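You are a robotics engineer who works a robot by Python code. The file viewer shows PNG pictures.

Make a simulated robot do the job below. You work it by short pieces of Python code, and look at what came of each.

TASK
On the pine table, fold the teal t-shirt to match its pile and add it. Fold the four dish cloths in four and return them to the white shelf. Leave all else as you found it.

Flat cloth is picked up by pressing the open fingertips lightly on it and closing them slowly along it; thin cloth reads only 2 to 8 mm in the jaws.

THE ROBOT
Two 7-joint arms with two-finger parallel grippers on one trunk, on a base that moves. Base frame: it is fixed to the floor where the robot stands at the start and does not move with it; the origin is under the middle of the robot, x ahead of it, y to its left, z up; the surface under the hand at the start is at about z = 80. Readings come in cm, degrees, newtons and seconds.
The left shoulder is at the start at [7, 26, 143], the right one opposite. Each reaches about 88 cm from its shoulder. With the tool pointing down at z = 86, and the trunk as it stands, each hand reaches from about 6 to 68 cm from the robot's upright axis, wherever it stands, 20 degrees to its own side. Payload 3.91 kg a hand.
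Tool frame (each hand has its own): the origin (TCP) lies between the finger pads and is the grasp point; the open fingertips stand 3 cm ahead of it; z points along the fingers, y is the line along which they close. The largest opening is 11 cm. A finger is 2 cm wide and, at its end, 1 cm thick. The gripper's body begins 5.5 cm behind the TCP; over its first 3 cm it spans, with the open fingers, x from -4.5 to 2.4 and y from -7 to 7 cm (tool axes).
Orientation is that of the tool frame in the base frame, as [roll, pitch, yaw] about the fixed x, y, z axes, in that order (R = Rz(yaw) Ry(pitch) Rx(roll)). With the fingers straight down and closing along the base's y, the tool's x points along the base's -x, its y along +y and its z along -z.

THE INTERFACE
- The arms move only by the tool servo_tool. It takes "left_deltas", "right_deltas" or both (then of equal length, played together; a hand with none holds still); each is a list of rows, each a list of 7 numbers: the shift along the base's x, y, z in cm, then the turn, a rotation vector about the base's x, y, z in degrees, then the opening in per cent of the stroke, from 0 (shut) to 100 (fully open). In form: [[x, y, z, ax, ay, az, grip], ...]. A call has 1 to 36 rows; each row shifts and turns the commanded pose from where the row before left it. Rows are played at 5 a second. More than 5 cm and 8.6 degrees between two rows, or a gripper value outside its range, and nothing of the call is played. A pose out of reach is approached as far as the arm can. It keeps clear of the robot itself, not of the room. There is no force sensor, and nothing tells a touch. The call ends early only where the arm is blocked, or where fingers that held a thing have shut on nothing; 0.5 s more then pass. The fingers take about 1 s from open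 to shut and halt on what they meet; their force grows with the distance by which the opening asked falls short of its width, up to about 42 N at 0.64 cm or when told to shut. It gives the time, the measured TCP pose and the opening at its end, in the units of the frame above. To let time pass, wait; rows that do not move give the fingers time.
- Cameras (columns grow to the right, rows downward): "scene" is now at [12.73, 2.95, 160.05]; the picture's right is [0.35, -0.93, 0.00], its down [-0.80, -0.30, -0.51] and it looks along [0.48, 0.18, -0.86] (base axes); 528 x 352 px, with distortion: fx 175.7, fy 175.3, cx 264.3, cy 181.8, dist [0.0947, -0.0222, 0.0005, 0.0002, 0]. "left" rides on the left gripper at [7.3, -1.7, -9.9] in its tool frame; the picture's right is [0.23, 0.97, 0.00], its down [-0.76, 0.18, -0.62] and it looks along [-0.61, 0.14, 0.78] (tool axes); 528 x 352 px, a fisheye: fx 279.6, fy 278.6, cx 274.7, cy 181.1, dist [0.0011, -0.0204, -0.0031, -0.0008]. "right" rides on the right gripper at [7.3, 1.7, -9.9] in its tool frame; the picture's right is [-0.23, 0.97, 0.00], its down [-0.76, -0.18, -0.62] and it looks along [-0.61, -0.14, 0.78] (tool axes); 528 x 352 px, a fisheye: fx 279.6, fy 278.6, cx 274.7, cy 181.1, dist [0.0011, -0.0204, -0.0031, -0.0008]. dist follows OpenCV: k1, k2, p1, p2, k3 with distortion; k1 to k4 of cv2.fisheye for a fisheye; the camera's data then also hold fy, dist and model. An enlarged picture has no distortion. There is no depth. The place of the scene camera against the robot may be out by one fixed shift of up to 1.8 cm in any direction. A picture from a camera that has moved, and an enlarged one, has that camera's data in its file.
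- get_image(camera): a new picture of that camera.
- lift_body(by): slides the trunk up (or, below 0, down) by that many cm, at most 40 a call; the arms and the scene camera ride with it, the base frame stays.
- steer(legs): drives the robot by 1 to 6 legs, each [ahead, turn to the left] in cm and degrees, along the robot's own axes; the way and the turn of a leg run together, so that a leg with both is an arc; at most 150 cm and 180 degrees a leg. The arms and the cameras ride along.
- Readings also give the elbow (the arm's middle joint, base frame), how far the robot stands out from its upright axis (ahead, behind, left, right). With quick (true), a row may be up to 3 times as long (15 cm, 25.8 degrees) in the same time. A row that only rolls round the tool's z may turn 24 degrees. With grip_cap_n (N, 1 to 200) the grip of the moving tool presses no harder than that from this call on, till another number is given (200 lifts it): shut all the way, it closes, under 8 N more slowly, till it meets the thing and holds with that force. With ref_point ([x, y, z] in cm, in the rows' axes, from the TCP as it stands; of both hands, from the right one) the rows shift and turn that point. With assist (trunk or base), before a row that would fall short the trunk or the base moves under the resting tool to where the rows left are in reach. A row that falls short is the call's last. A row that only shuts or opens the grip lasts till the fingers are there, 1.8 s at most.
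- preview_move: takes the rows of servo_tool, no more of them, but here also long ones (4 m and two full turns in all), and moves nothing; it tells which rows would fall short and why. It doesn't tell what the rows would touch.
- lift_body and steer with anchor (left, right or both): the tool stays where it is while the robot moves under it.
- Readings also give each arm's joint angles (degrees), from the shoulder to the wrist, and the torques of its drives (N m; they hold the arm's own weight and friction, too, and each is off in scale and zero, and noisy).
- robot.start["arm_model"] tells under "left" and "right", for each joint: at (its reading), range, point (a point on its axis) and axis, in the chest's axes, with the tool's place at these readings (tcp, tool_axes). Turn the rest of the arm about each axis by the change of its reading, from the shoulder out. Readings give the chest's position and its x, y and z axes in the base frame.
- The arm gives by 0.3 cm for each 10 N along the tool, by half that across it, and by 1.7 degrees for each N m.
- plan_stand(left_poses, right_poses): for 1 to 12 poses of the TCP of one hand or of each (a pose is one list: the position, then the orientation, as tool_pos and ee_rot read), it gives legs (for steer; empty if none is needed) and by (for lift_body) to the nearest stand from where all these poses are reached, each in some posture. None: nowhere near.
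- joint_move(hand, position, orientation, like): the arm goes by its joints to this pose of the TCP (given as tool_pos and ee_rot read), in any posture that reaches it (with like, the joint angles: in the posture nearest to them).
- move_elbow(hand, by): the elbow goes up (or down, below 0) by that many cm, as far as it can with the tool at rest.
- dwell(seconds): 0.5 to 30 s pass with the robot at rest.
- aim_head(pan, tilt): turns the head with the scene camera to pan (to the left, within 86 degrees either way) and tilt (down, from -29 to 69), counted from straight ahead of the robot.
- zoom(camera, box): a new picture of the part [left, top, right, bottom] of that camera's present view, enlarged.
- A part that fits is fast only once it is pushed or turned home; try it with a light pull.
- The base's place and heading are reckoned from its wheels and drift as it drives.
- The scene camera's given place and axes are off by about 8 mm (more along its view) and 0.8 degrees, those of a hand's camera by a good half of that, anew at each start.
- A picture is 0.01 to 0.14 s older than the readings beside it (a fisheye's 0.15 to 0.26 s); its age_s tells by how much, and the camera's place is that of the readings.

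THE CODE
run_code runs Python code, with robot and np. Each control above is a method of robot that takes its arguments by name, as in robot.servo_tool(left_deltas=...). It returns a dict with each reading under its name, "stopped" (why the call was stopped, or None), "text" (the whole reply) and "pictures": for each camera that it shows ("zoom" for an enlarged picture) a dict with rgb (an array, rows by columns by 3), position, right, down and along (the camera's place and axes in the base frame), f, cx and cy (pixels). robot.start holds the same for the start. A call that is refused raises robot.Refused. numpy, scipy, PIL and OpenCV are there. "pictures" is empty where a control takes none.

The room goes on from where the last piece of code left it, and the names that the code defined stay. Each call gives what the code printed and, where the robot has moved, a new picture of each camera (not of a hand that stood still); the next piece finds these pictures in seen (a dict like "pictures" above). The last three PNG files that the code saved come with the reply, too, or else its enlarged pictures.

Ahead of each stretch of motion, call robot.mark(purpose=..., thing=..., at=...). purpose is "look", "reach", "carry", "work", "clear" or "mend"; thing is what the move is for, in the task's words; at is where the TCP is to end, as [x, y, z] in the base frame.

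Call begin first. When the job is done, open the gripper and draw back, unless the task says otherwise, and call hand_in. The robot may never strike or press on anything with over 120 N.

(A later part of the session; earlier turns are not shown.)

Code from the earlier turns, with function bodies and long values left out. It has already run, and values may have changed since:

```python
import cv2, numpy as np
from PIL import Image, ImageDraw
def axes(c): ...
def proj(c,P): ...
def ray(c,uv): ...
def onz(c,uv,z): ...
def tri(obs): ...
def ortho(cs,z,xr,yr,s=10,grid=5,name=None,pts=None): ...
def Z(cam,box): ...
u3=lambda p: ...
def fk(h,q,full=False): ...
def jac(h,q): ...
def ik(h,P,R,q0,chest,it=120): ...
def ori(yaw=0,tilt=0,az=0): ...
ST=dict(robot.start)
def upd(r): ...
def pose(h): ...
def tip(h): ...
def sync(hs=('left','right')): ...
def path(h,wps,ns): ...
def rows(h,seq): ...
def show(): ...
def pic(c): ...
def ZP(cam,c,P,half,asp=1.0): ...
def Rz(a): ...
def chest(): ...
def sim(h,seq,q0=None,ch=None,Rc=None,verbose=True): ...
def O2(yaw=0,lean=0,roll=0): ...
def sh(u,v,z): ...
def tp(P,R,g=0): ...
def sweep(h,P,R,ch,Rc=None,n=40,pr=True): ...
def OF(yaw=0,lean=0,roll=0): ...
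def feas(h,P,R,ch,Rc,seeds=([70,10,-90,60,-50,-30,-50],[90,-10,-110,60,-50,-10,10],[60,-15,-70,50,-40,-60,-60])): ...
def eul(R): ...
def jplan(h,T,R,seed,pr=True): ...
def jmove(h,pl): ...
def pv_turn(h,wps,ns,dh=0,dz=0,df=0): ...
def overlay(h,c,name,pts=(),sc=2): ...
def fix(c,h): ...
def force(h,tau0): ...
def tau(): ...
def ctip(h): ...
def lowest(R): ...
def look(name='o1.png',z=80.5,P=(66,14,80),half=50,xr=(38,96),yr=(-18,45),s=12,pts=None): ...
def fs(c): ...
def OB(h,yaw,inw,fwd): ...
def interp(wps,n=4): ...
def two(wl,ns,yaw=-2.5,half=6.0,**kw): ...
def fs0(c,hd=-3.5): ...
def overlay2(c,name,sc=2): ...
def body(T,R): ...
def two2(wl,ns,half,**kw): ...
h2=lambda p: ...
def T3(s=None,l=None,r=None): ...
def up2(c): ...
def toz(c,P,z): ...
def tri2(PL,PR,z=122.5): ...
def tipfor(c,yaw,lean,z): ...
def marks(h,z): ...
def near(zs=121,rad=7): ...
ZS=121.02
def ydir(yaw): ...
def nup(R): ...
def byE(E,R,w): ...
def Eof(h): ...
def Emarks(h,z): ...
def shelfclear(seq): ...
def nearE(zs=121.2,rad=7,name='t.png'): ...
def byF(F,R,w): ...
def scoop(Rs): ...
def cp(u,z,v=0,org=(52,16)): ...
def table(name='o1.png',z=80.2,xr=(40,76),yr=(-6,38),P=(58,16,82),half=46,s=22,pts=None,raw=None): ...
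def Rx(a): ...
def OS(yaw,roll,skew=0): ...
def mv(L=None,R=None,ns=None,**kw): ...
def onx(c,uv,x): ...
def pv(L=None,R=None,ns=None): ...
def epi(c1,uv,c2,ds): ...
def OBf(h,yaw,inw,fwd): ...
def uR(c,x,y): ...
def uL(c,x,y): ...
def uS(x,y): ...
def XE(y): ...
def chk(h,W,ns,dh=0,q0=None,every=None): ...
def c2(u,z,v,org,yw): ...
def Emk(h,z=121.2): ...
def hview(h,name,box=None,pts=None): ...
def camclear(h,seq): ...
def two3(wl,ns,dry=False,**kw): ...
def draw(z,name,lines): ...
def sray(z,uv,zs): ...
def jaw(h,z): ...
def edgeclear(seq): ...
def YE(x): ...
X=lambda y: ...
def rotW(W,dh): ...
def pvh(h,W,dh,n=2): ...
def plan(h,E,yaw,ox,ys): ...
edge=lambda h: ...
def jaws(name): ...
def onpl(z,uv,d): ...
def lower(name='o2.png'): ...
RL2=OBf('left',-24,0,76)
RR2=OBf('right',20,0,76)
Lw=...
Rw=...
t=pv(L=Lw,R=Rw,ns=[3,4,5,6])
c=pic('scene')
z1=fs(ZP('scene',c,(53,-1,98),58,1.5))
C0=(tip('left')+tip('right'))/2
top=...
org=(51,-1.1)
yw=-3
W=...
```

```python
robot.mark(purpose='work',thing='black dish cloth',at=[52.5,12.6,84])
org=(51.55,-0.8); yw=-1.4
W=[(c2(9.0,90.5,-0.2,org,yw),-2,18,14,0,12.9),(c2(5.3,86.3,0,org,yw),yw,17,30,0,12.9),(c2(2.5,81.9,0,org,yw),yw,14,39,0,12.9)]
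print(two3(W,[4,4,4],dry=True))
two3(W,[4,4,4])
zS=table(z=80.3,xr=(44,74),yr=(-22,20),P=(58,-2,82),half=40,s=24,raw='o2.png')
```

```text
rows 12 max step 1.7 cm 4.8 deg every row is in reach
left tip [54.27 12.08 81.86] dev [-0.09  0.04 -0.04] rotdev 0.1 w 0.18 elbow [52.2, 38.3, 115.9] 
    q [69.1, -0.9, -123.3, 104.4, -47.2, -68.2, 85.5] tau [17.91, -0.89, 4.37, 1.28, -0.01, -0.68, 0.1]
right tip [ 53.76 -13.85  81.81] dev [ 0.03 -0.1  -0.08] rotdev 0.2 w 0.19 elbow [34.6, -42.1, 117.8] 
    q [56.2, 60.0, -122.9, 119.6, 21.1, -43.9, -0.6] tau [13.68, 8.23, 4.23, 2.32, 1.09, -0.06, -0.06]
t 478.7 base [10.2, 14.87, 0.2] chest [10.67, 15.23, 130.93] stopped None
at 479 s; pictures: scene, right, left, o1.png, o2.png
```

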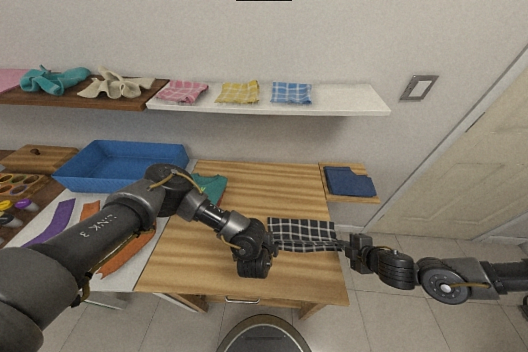

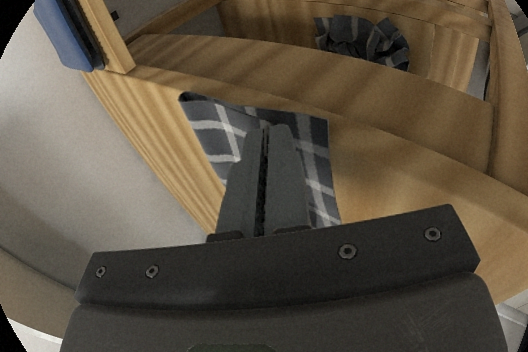

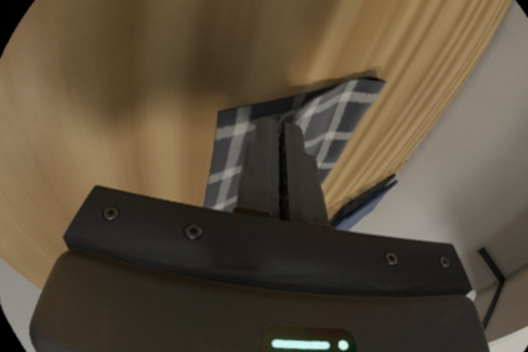

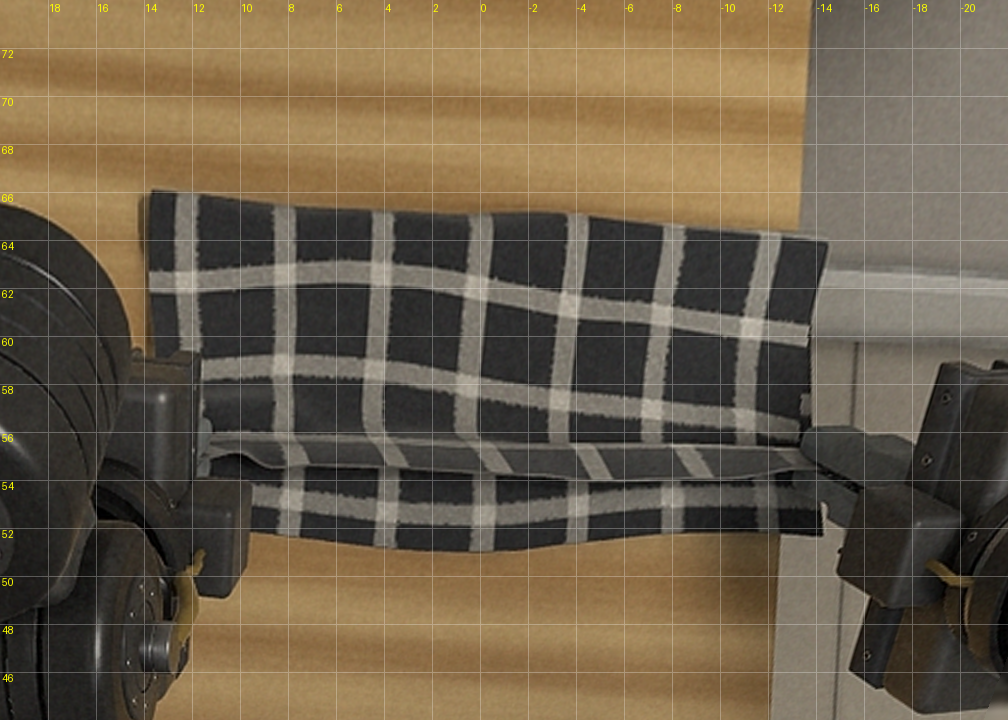

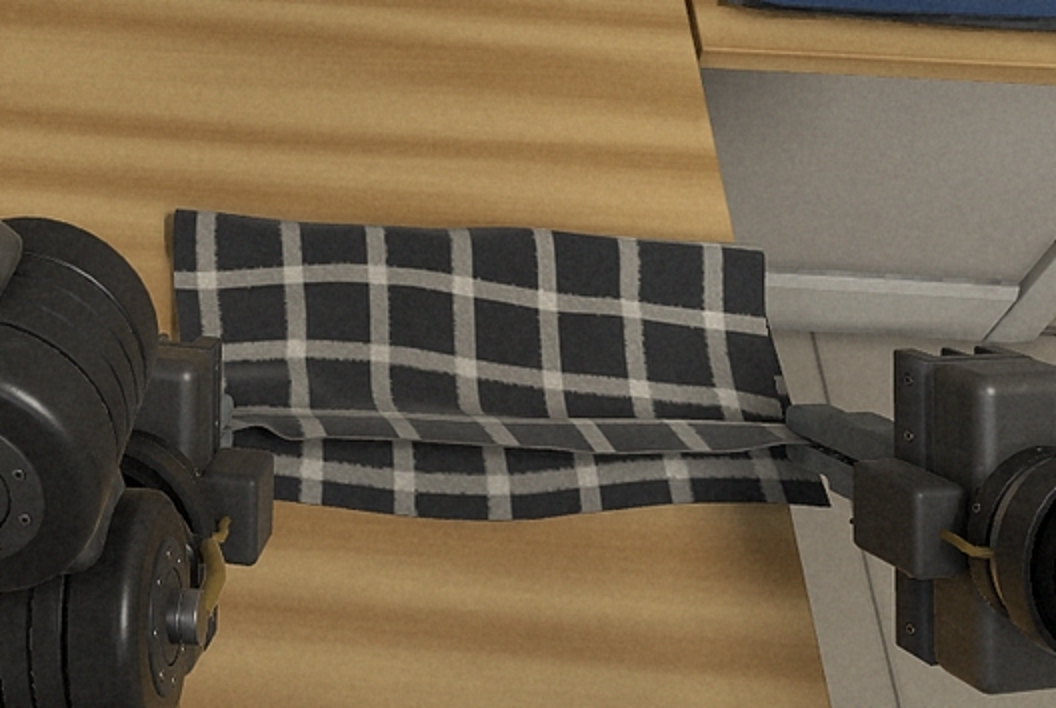

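```python
show()
print(org,yw)
```

```text
left tip [54.27 12.08 81.86] dev [-0.09  0.04 -0.04] rotdev 0.1 w 0.18 elbow [52.2, 38.3, 115.9] 
    q [69.1, -0.9, -123.3, 104.4, -47.2, -68.2, 85.5] tau [17.91, -0.89, 4.37, 1.28, -0.01, -0.68, 0.1]
right tip [ 53.76 -13.85  81.81] dev [ 0.03 -0.1  -0.08] rotdev 0.2 w 0.19 elbow [34.6, -42.1, 117.8] 
    q [56.2, 60.0, -122.9, 119.6, 21.1, -43.9, -0.6] tau [13.68, 8.23, 4.23, 2.32, 1.09, -0.06, -0.06]
t 478.7 base [10.2, 14.87, 0.2] chest [10.67, 15.23, 130.93] stopped None
(51.55, -0.8) -1.4
at 479 s; pictures: none, as the robot has not moved
```

```python
robot.mark(purpose='clear',thing='black dish cloth',at=[54,-17,82.5])
two3([(c2(2.7,82.3,0,org,yw),yw,14,38,1.5,12.9)],[3],quiet=True)
two3([(c2(2.4,82.5,0,org,yw),yw,15,36,1.8,16.4)],[3],quiet=True)
Lw=[((53,19,87),OBf('left',3,15,33),2.5),((55,24,95),OBf('left',-3,12,36),4),((58,26,102),OBf('left',-8,8,42),5)]
Rw=[((55,-19.5,84.5),OBf('right',20,23,23),3),byE([56,-17,85],OS(-15,51),5.5),byE([56,-12.4,82.4],OS(-3,62),7.5)]
print(pv(L=Lw,R=Rw,ns=[3,6,4]))
zz=table('o1.png',xr=(42,76),yr=(-22,22),P=(58,0,82),half=46,s=22,raw='r1.png')
```

```text
rows 15 max step 2.1 cm 7.4 deg every row is in reach
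at 482 s; pictures: scene, right, left, o1.png, r1.png
```

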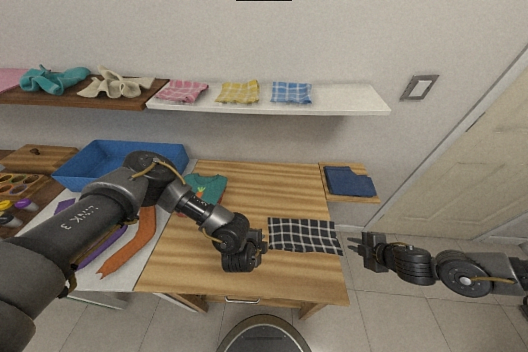

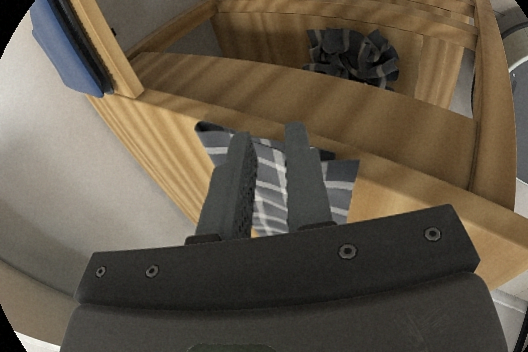

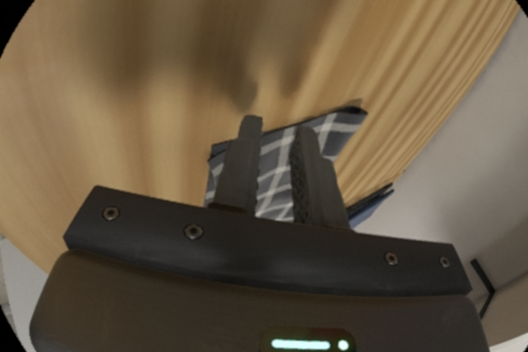

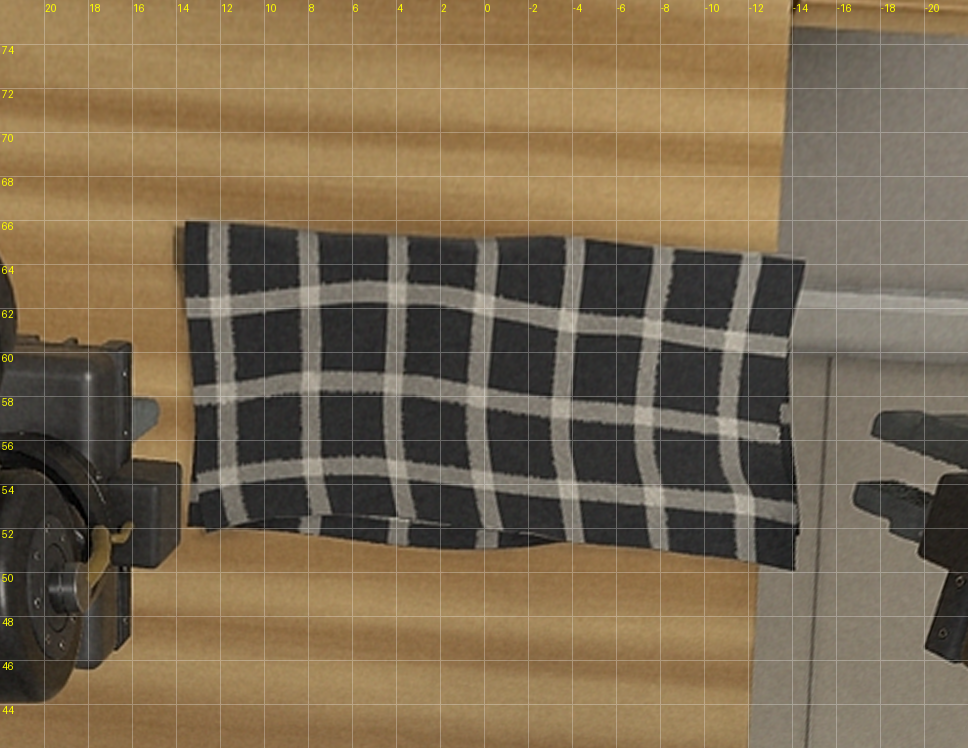

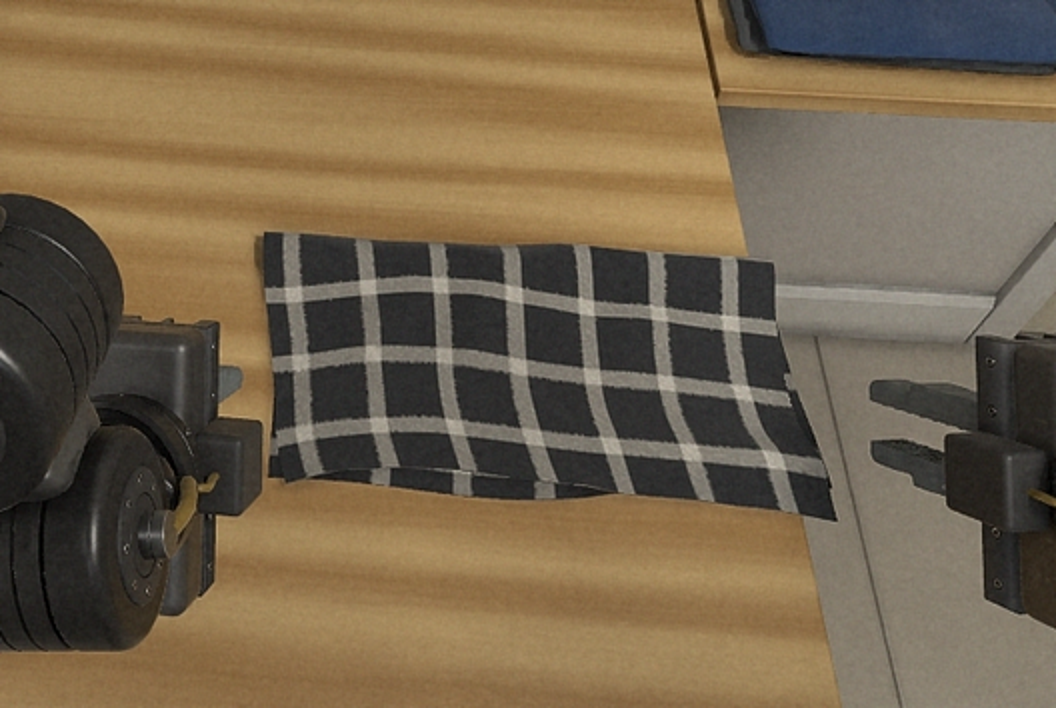

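```python
robot.mark(purpose='reach',thing='black dish cloth',at=[55.3,-15,83])
Rw=[((55,-19.5,84.5),OBf('right',20,23,23),3),byE([55.5,-17,85],OS(-15,51),5.5),byE([55.3,-12.0,82.4],OS(-3,62),7.5)]
print(edgeclear(path('right',Rw,[3,6,4])))
mv(L=Lw,R=Rw,ns=[3,6,4])
zz=table('o1.png',xr=(42,76),yr=(-22,22),P=(58,0,82),half=46,s=22)
hview('right','h1.png',pts=Emk('right',80.3))
```

```text
[5.1 6.5 7.3 7.3 7.2 7.  6.8 6.4 6.1 5.5 4.4 3.3 2.4]
left tip [ 57.94  25.92 102.02] dev [-0.07 -0.07  0.01] rotdev 0.4 w 4.99 elbow [54.4, 45.3, 138.8] 
    q [105.0, 9.5, -126.0, 139.3, -68.6, -55.5, 117.0] tau [18.0, 0.89, 3.71, -0.07, -0.3, -0.55, 0.11]
right tip [ 55.23 -13.88  79.06] dev [ 0.03 -0.13 -0.04] rotdev 0.3 w 7.47 elbow [38.3, -38.7, 115.5] 
    q [56.4, 52.0, -118.4, 71.2, 4.5, 49.6, -48.0] tau [17.13, 8.21, 5.33, -0.37, 1.11, 0.37, 0.0]
t 485.3 base [10.2, 14.87, 0.2] chest [10.64, 15.24, 130.76] stopped None
at 485 s; pictures: scene, right, left, o1.png, h1.png
```

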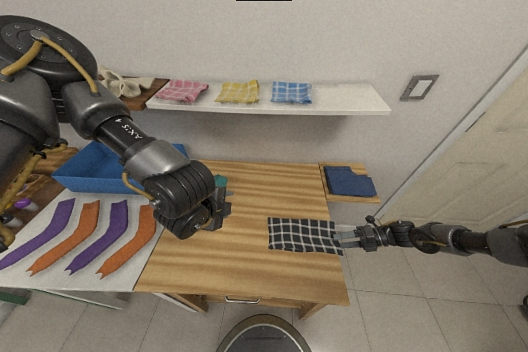

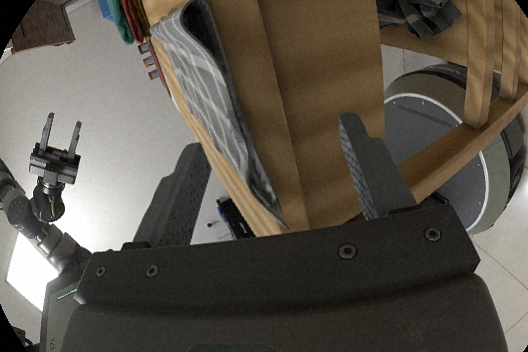

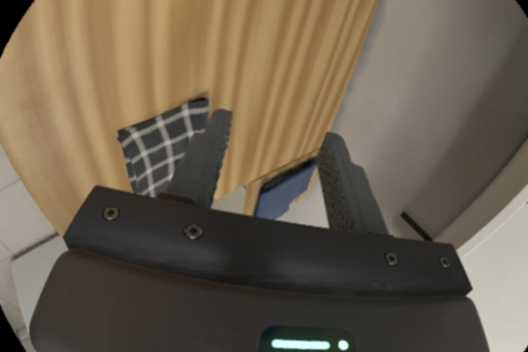

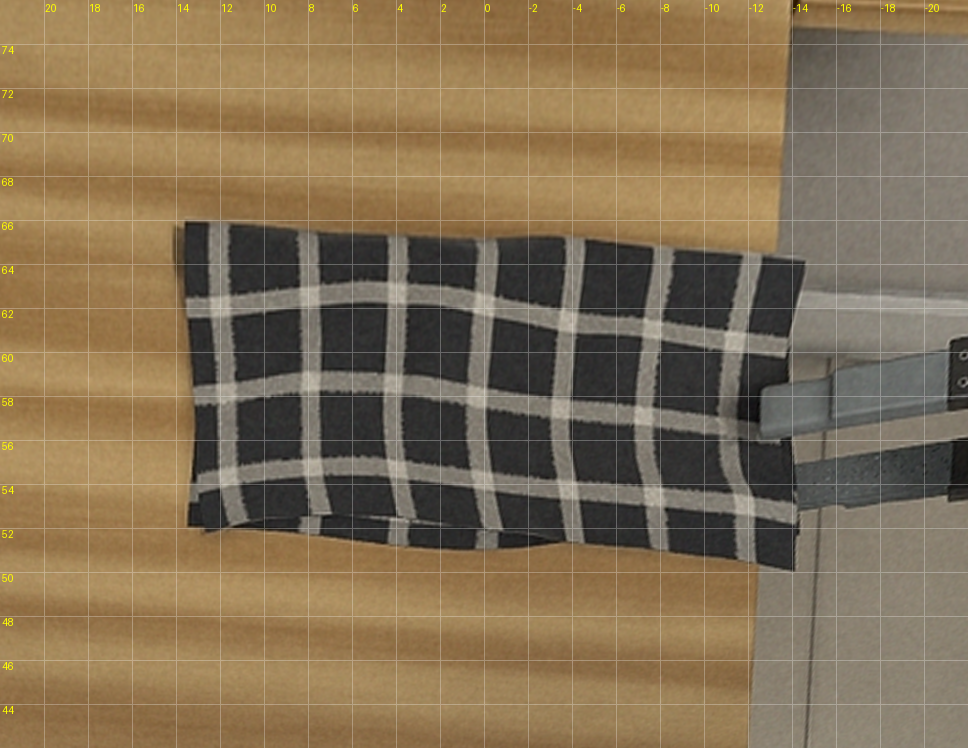

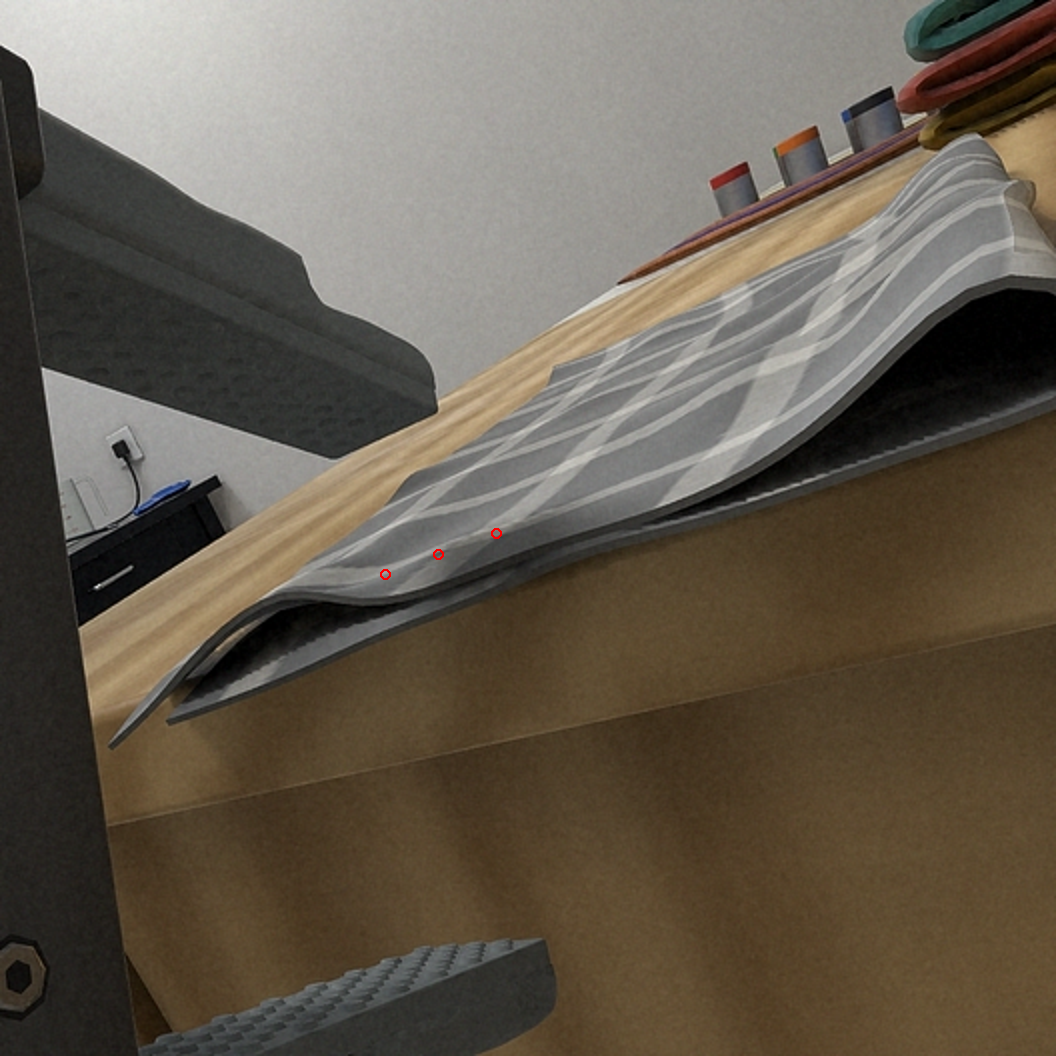

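```python
xc=55.3
robot.mark(purpose='reach',thing='black dish cloth',at=[xc,-16.5,81])
W=[byE([xc,-11.7,80.0],OS(-3,62),7),byE([xc,YE(xc)+0.35,80.05],OS(-3,76),5)]
print(edgeclear(path('right',W,[3,4])))
mv(R=W,ns=[3,4])
hview('right','h1.png',pts=Emk('right',80.3))
zz=table('o1.png',xr=(42,76),yr=(-22,22),P=(58,0,82),half=46,s=22)
```

```text
[ 1.3  0.4  0.  -0.1 -0.2 -0.2  0. ]
left tip [ 57.92  25.95 101.97] dev [-0.09 -0.04 -0.04] rotdev 0.3 w 4.99 elbow [54.4, 45.4, 138.7] 
    q [104.9, 9.6, -126.0, 139.3, -68.6, -55.6, 116.9] tau [19.23, 0.93, 3.81, -0.18, -0.38, -0.49, 0.12]
right tip [ 55.34 -13.54  77.74] dev [0.08 0.03 0.08] rotdev 0.9 w 5.09 elbow [36.4, -34.8, 108.1] 
    q [40.5, 44.2, -101.9, 49.7, 12.4, 71.9, -44.2] tau [13.55, 11.99, 2.53, -2.14, 0.41, -0.35, -0.05]
t 487.1 base [10.2, 14.87, 0.2] chest [10.64, 15.24, 130.75] stopped None
at 487 s; pictures: scene, right, h1.png, o1.png
```

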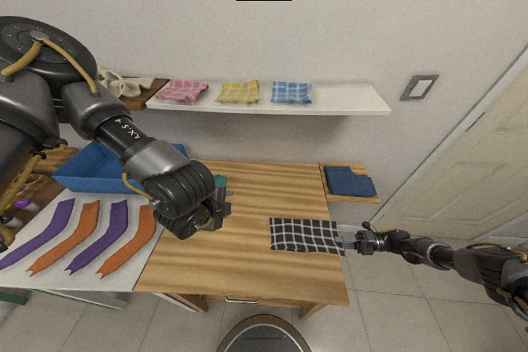

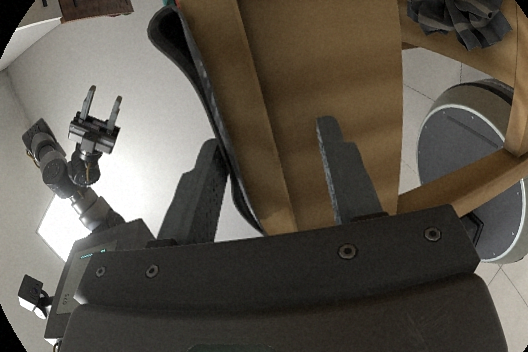

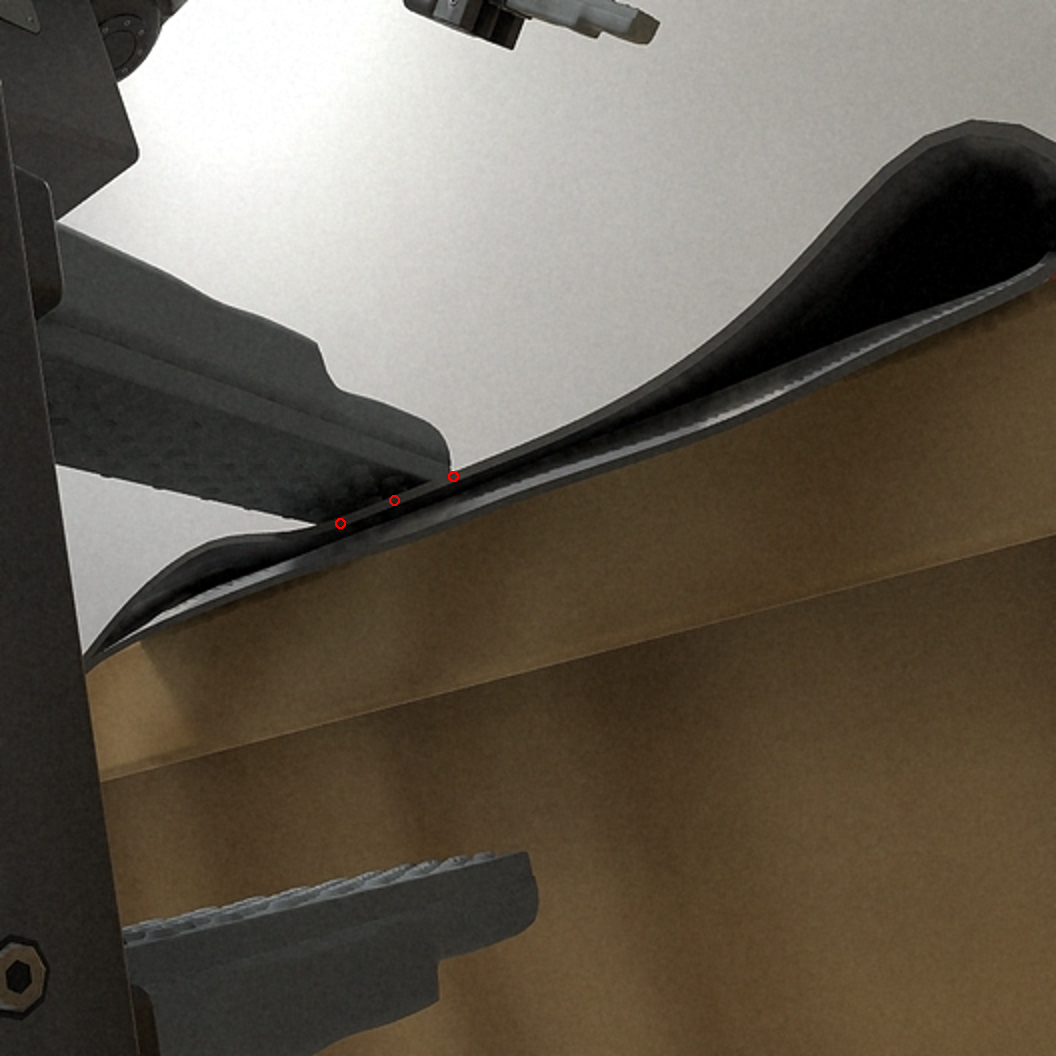

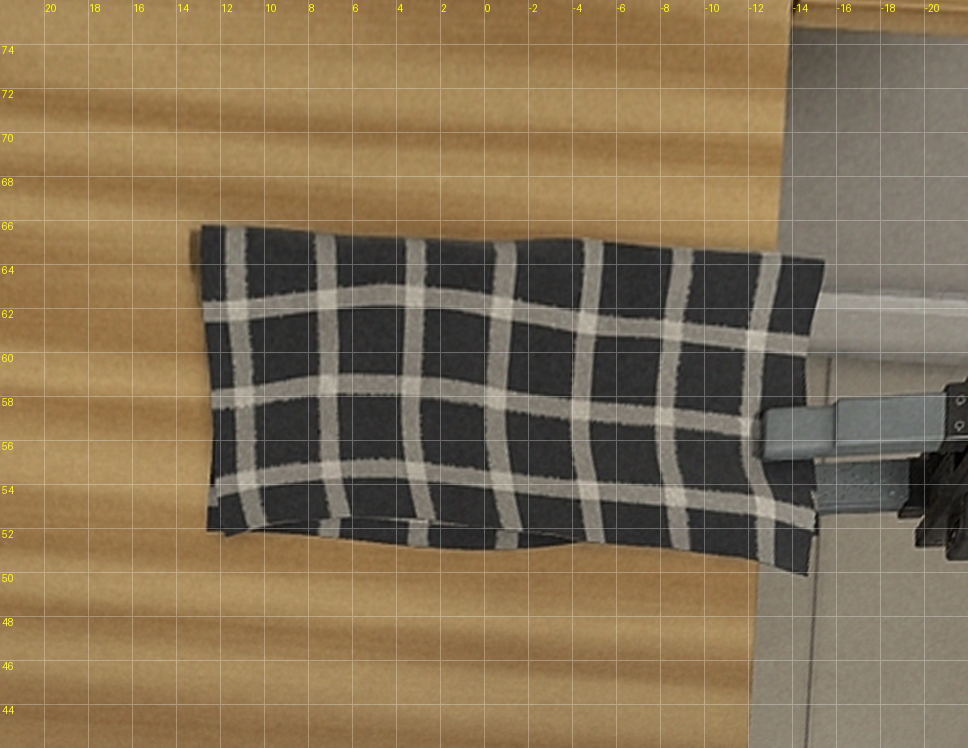

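```python
W=[byE([xc,YE(xc)-0.1,80.25],OS(-3,76),2.6),byE([xc,YE(xc)-0.25,80.45],OS(-3,76),0),byE([xc,YE(xc)-0.25,80.45],OS(-3,76),0)]
print(edgeclear(path('right',W,[3,3,2])))
mv(R=W,ns=[3,3,2])
hview('right','h1.png')
zz=table('o1.png',xr=(42,76),yr=(-22,22),P=(58,0,82),half=46,s=22)
```

```text
[0.1 0.2 0.3 0.4 0.4 0.5 0.5 0.5]
left tip [ 57.96  25.94 101.99] dev [-0.05 -0.05 -0.02] rotdev 0.3 w 4.99 elbow [54.4, 45.4, 138.7] 
    q [105.0, 9.6, -126.0, 139.3, -68.7, -55.6, 116.9] tau [18.07, 1.18, 3.63, -0.02, -0.46, -0.54, 0.08]
right tip [ 55.41 -13.71  80.4 ] dev [ 0.12 -0.14 -0.06] rotdev 0.3 w 0.29 elbow [36.4, -37.2, 110.9] 
    q [44.6, 48.9, -105.0, 59.0, 11.6, 67.2, -43.8] tau [17.59, 10.17, 4.46, -0.34, 1.02, 0.51, 0.03]
t 488.9 base [10.2, 14.87, 0.2] chest [10.69, 15.22, 130.76] stopped None
at 489 s; pictures: scene, right, h1.png, o1.png
```

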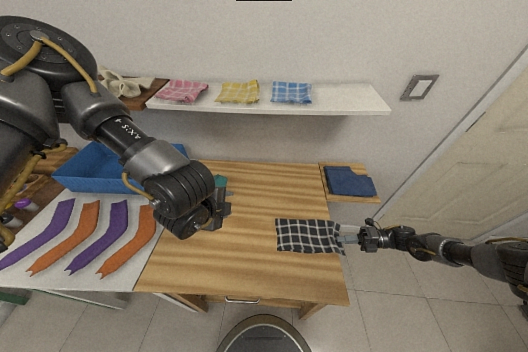

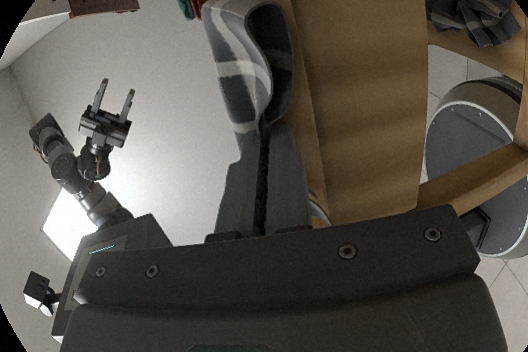

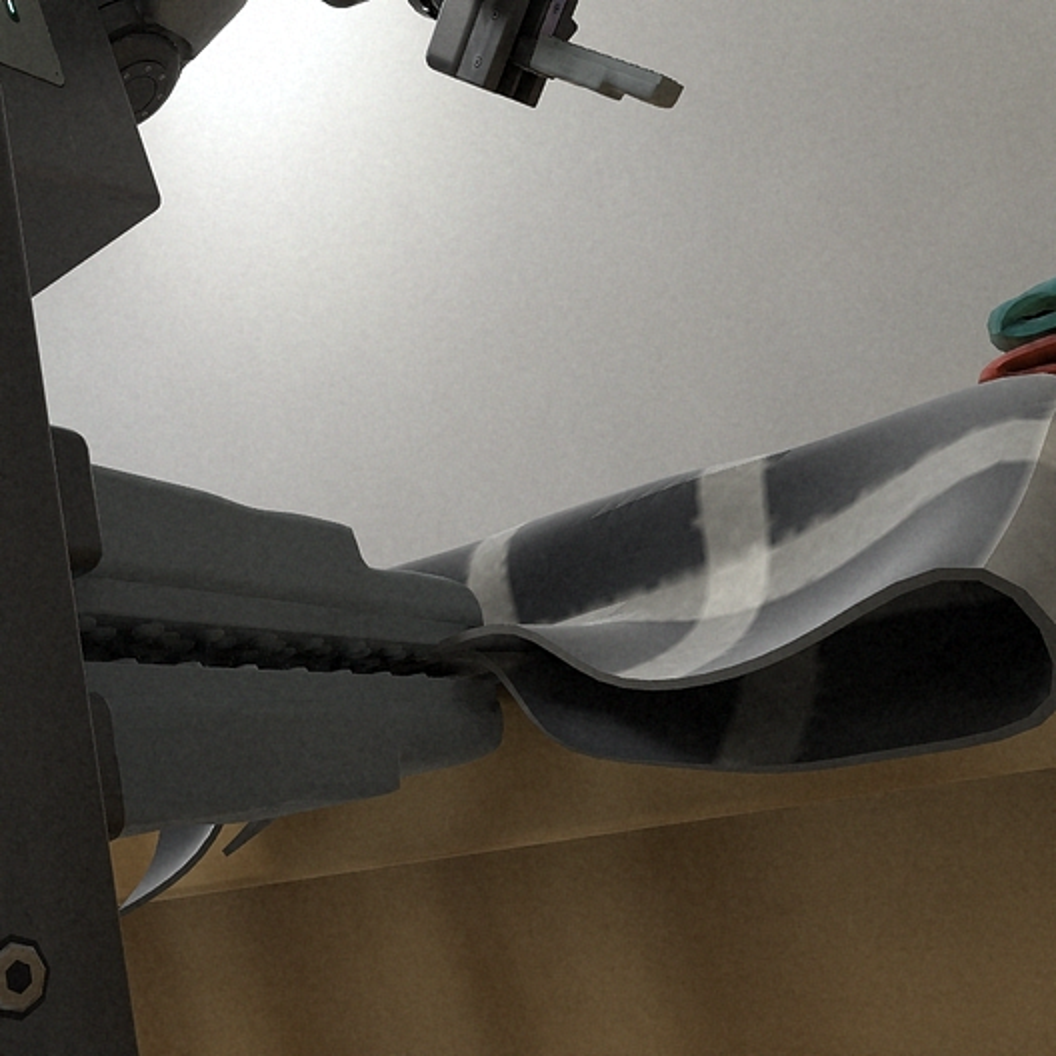

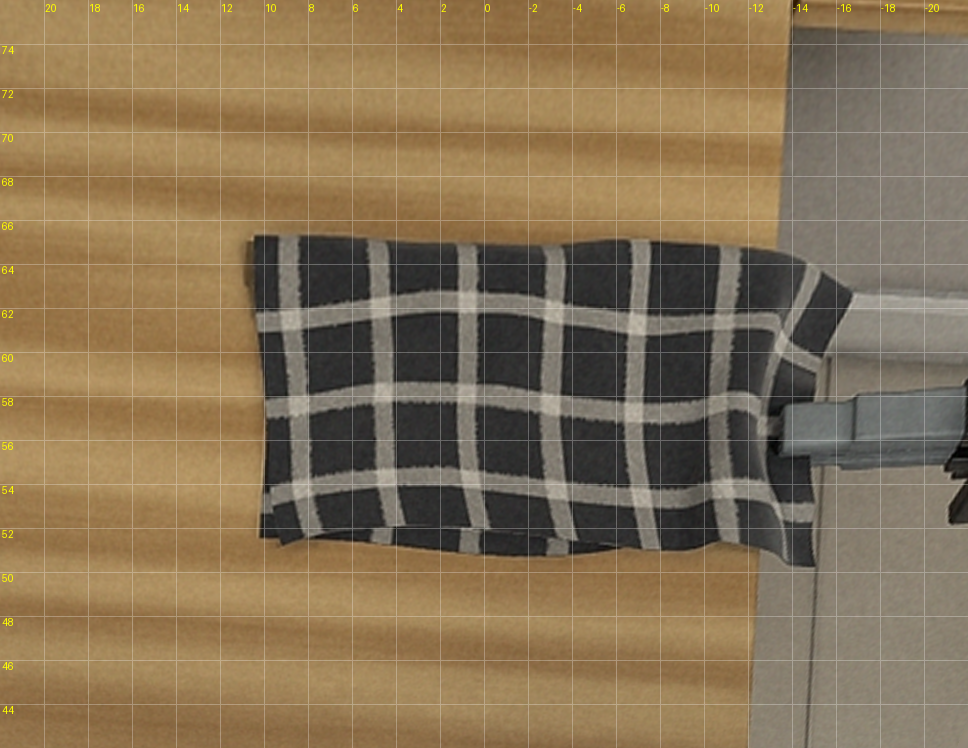

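```python
robot.mark(purpose='work',thing='black dish cloth',at=[55.2,-23,93])
W=[((55.3,-17.8,81.6),OS(-3,65),0),((55.2,-21.3,85.2),OS(-3,45),0),((55.2,-22.4,90.6),OS(-3,16),0)]
print(pv(R=W,ns=[4,4,5]))
mv(R=W,ns=[4,4,5])
hview('right','h1.png')
zz=table('o1.png',xr=(42,76),yr=(-28,16),P=(58,-8,82),half=46,s=22,raw='r1.png')
```

```text
rows 13 max step 1.4 cm 5.8 deg every row is in reach
left tip [ 57.94  25.95 101.97] dev [-0.07 -0.04 -0.04] rotdev 0.3 w 4.99 elbow [54.4, 45.4, 138.7] 
    q [104.8, 9.6, -126.0, 139.2, -68.6, -55.7, 116.8] tau [18.71, 1.39, 3.9, 0.1, -0.41, -0.62, 0.04]
right tip [ 55.21 -22.57  90.55] dev [ 0.01 -0.17 -0.05] rotdev 0.0 w 0.29 elbow [38.2, -42.8, 130.7] 
    q [94.5, 61.9, -123.4, 106.8, -49.6, 5.0, -44.0] tau [17.65, -1.02, 7.34, -0.61, 0.42, 0.07, -0.01]
t 492.0 base [10.2, 14.87, 0.2] chest [10.67, 15.24, 130.87] stopped None
at 492 s; pictures: scene, right, h1.png, o1.png, r1.png
```

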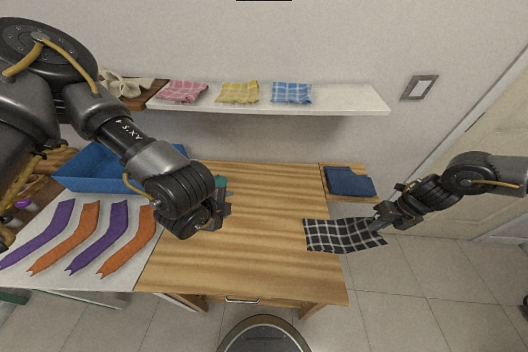

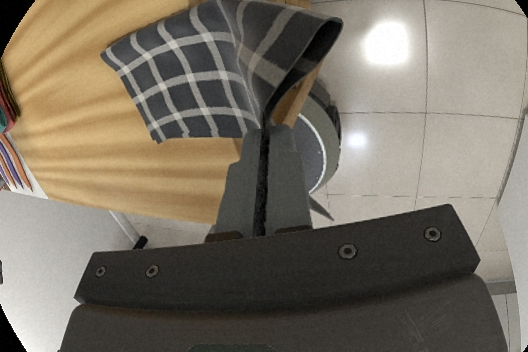

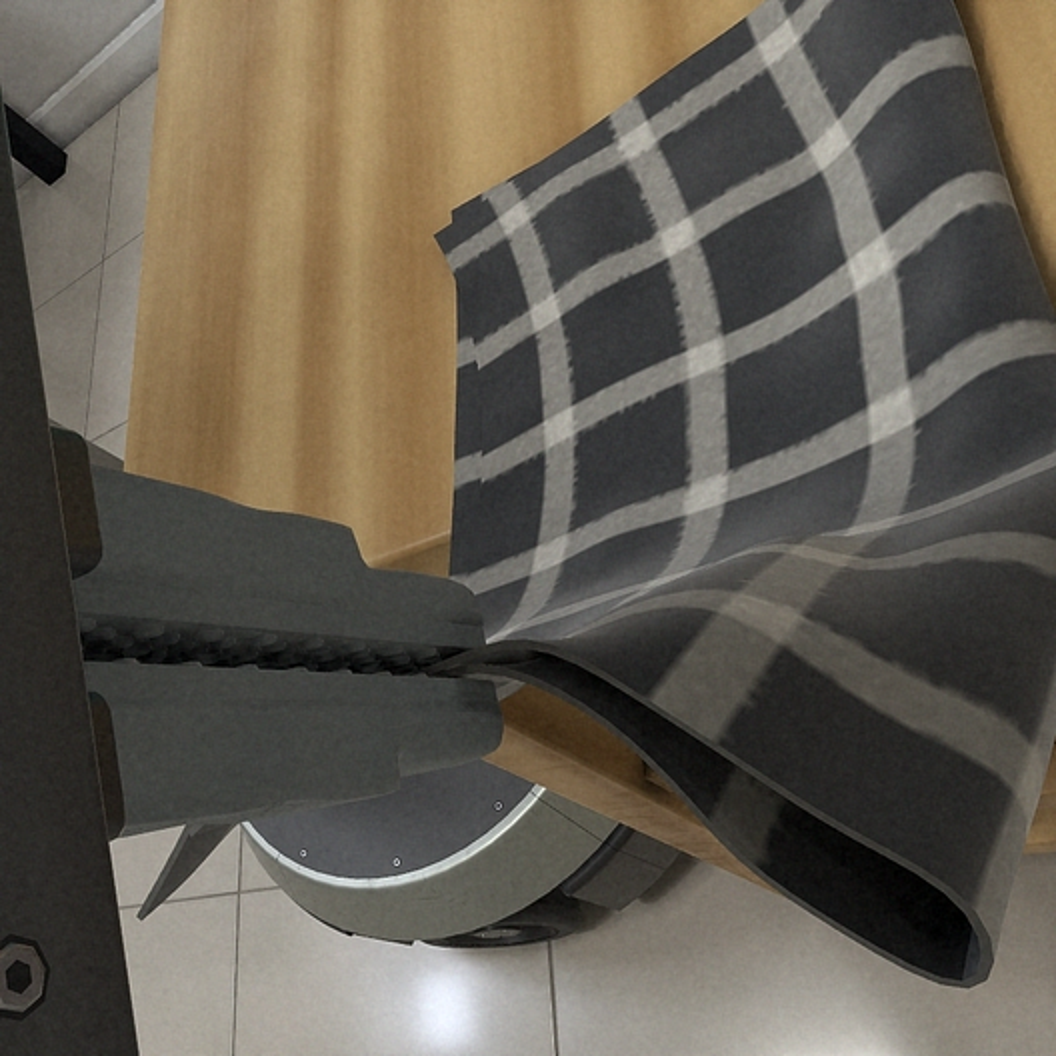

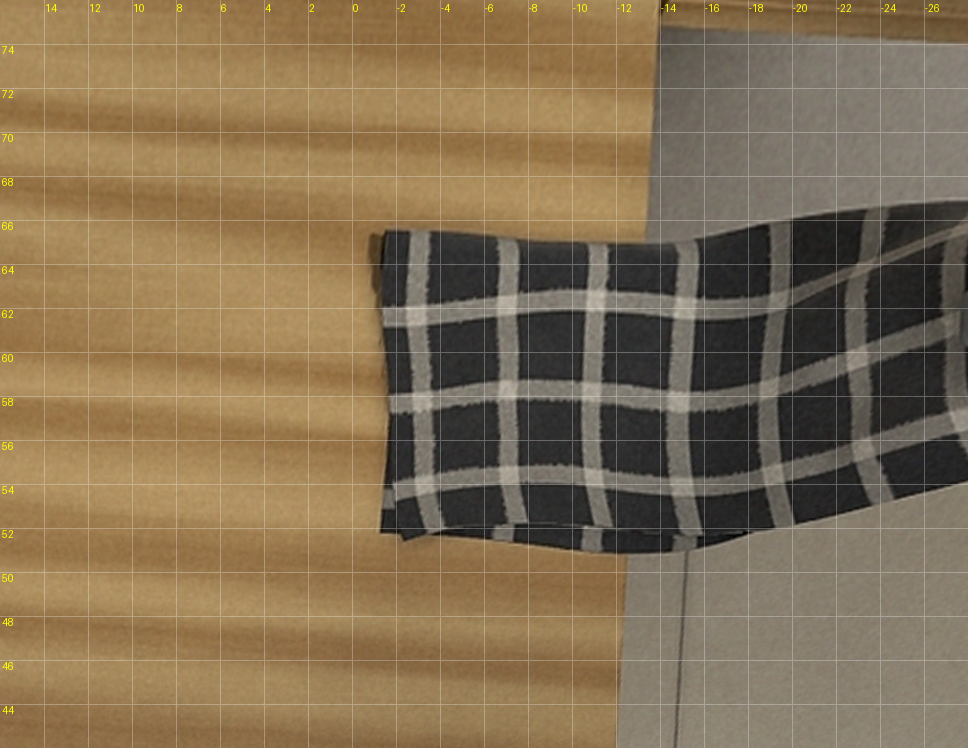

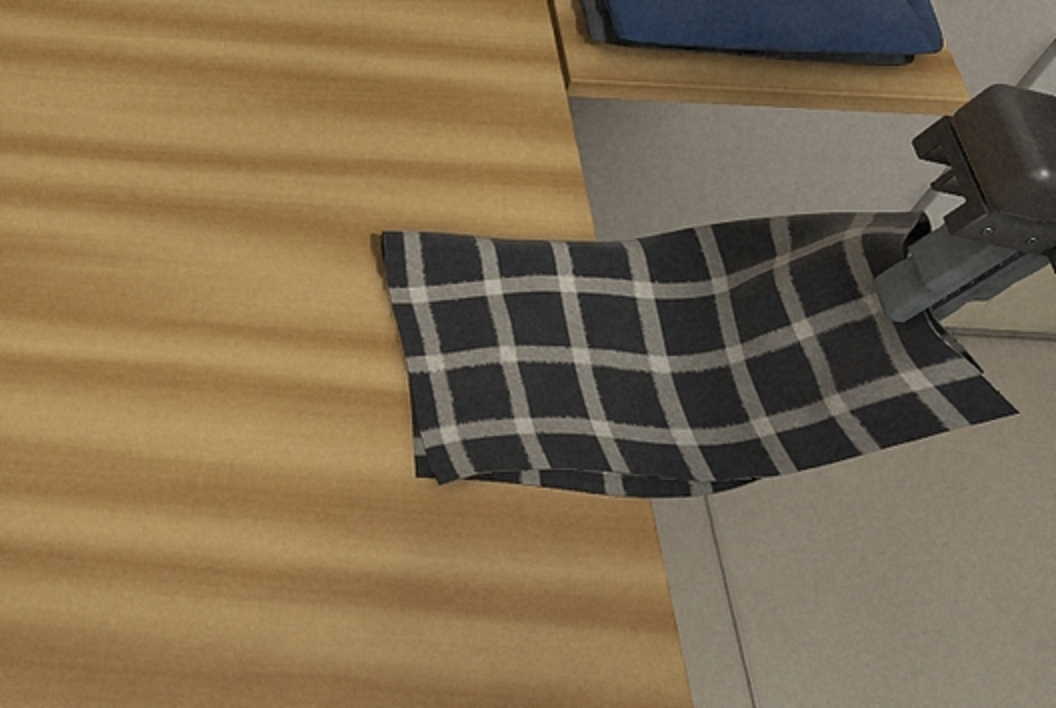

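```python
robot.mark(purpose='work',thing='black dish cloth',at=[56.8,-4.8,88])
W=[((55.5,-23.0,91.9),OS(-3,11),0),((55.9,-16.8,93.4),OS(-2,-6),0),((56.4,-10.4,90.2),OS(-1,-26),0),((56.8,-6.6,85.6),OS(0,-38),0)]
print(pv(R=W,ns=[2,5,5,4]))
mv(R=W,ns=[2,5,5,4])
hview('right','h1.png')
zz=table('o1.png',xr=(42,76),yr=(-28,16),P=(58,-8,82),half=40,s=22,raw='r1.png')
```

```text
rows 16 max step 1.8 cm 4.0 deg every row is in reach
left tip [ 57.93  25.93 101.98] dev [-0.08 -0.06 -0.03] rotdev 0.3 w 4.99 elbow [54.4, 45.4, 138.7] 
    q [104.9, 9.6, -126.0, 139.3, -68.6, -55.6, 116.9] tau [18.74, 1.03, 3.95, 0.48, -0.43, -0.53, 0.06]
right tip [56.8  -6.69 85.53] dev [ 0.01 -0.09 -0.07] rotdev 0.1 w 0.29 elbow [54.9, -3.9, 126.4] 
    q [86.9, -6.9, -138.9, 86.5, -79.4, 2.8, 4.2] tau [25.25, 0.23, 3.56, -1.12, -1.1, -0.09, 0.03]
t 496.0 base [10.2, 14.87, 0.2] chest [10.66, 15.22, 130.79] stopped None
at 496 s; pictures: scene, right, h1.png, o1.png, r1.png
```

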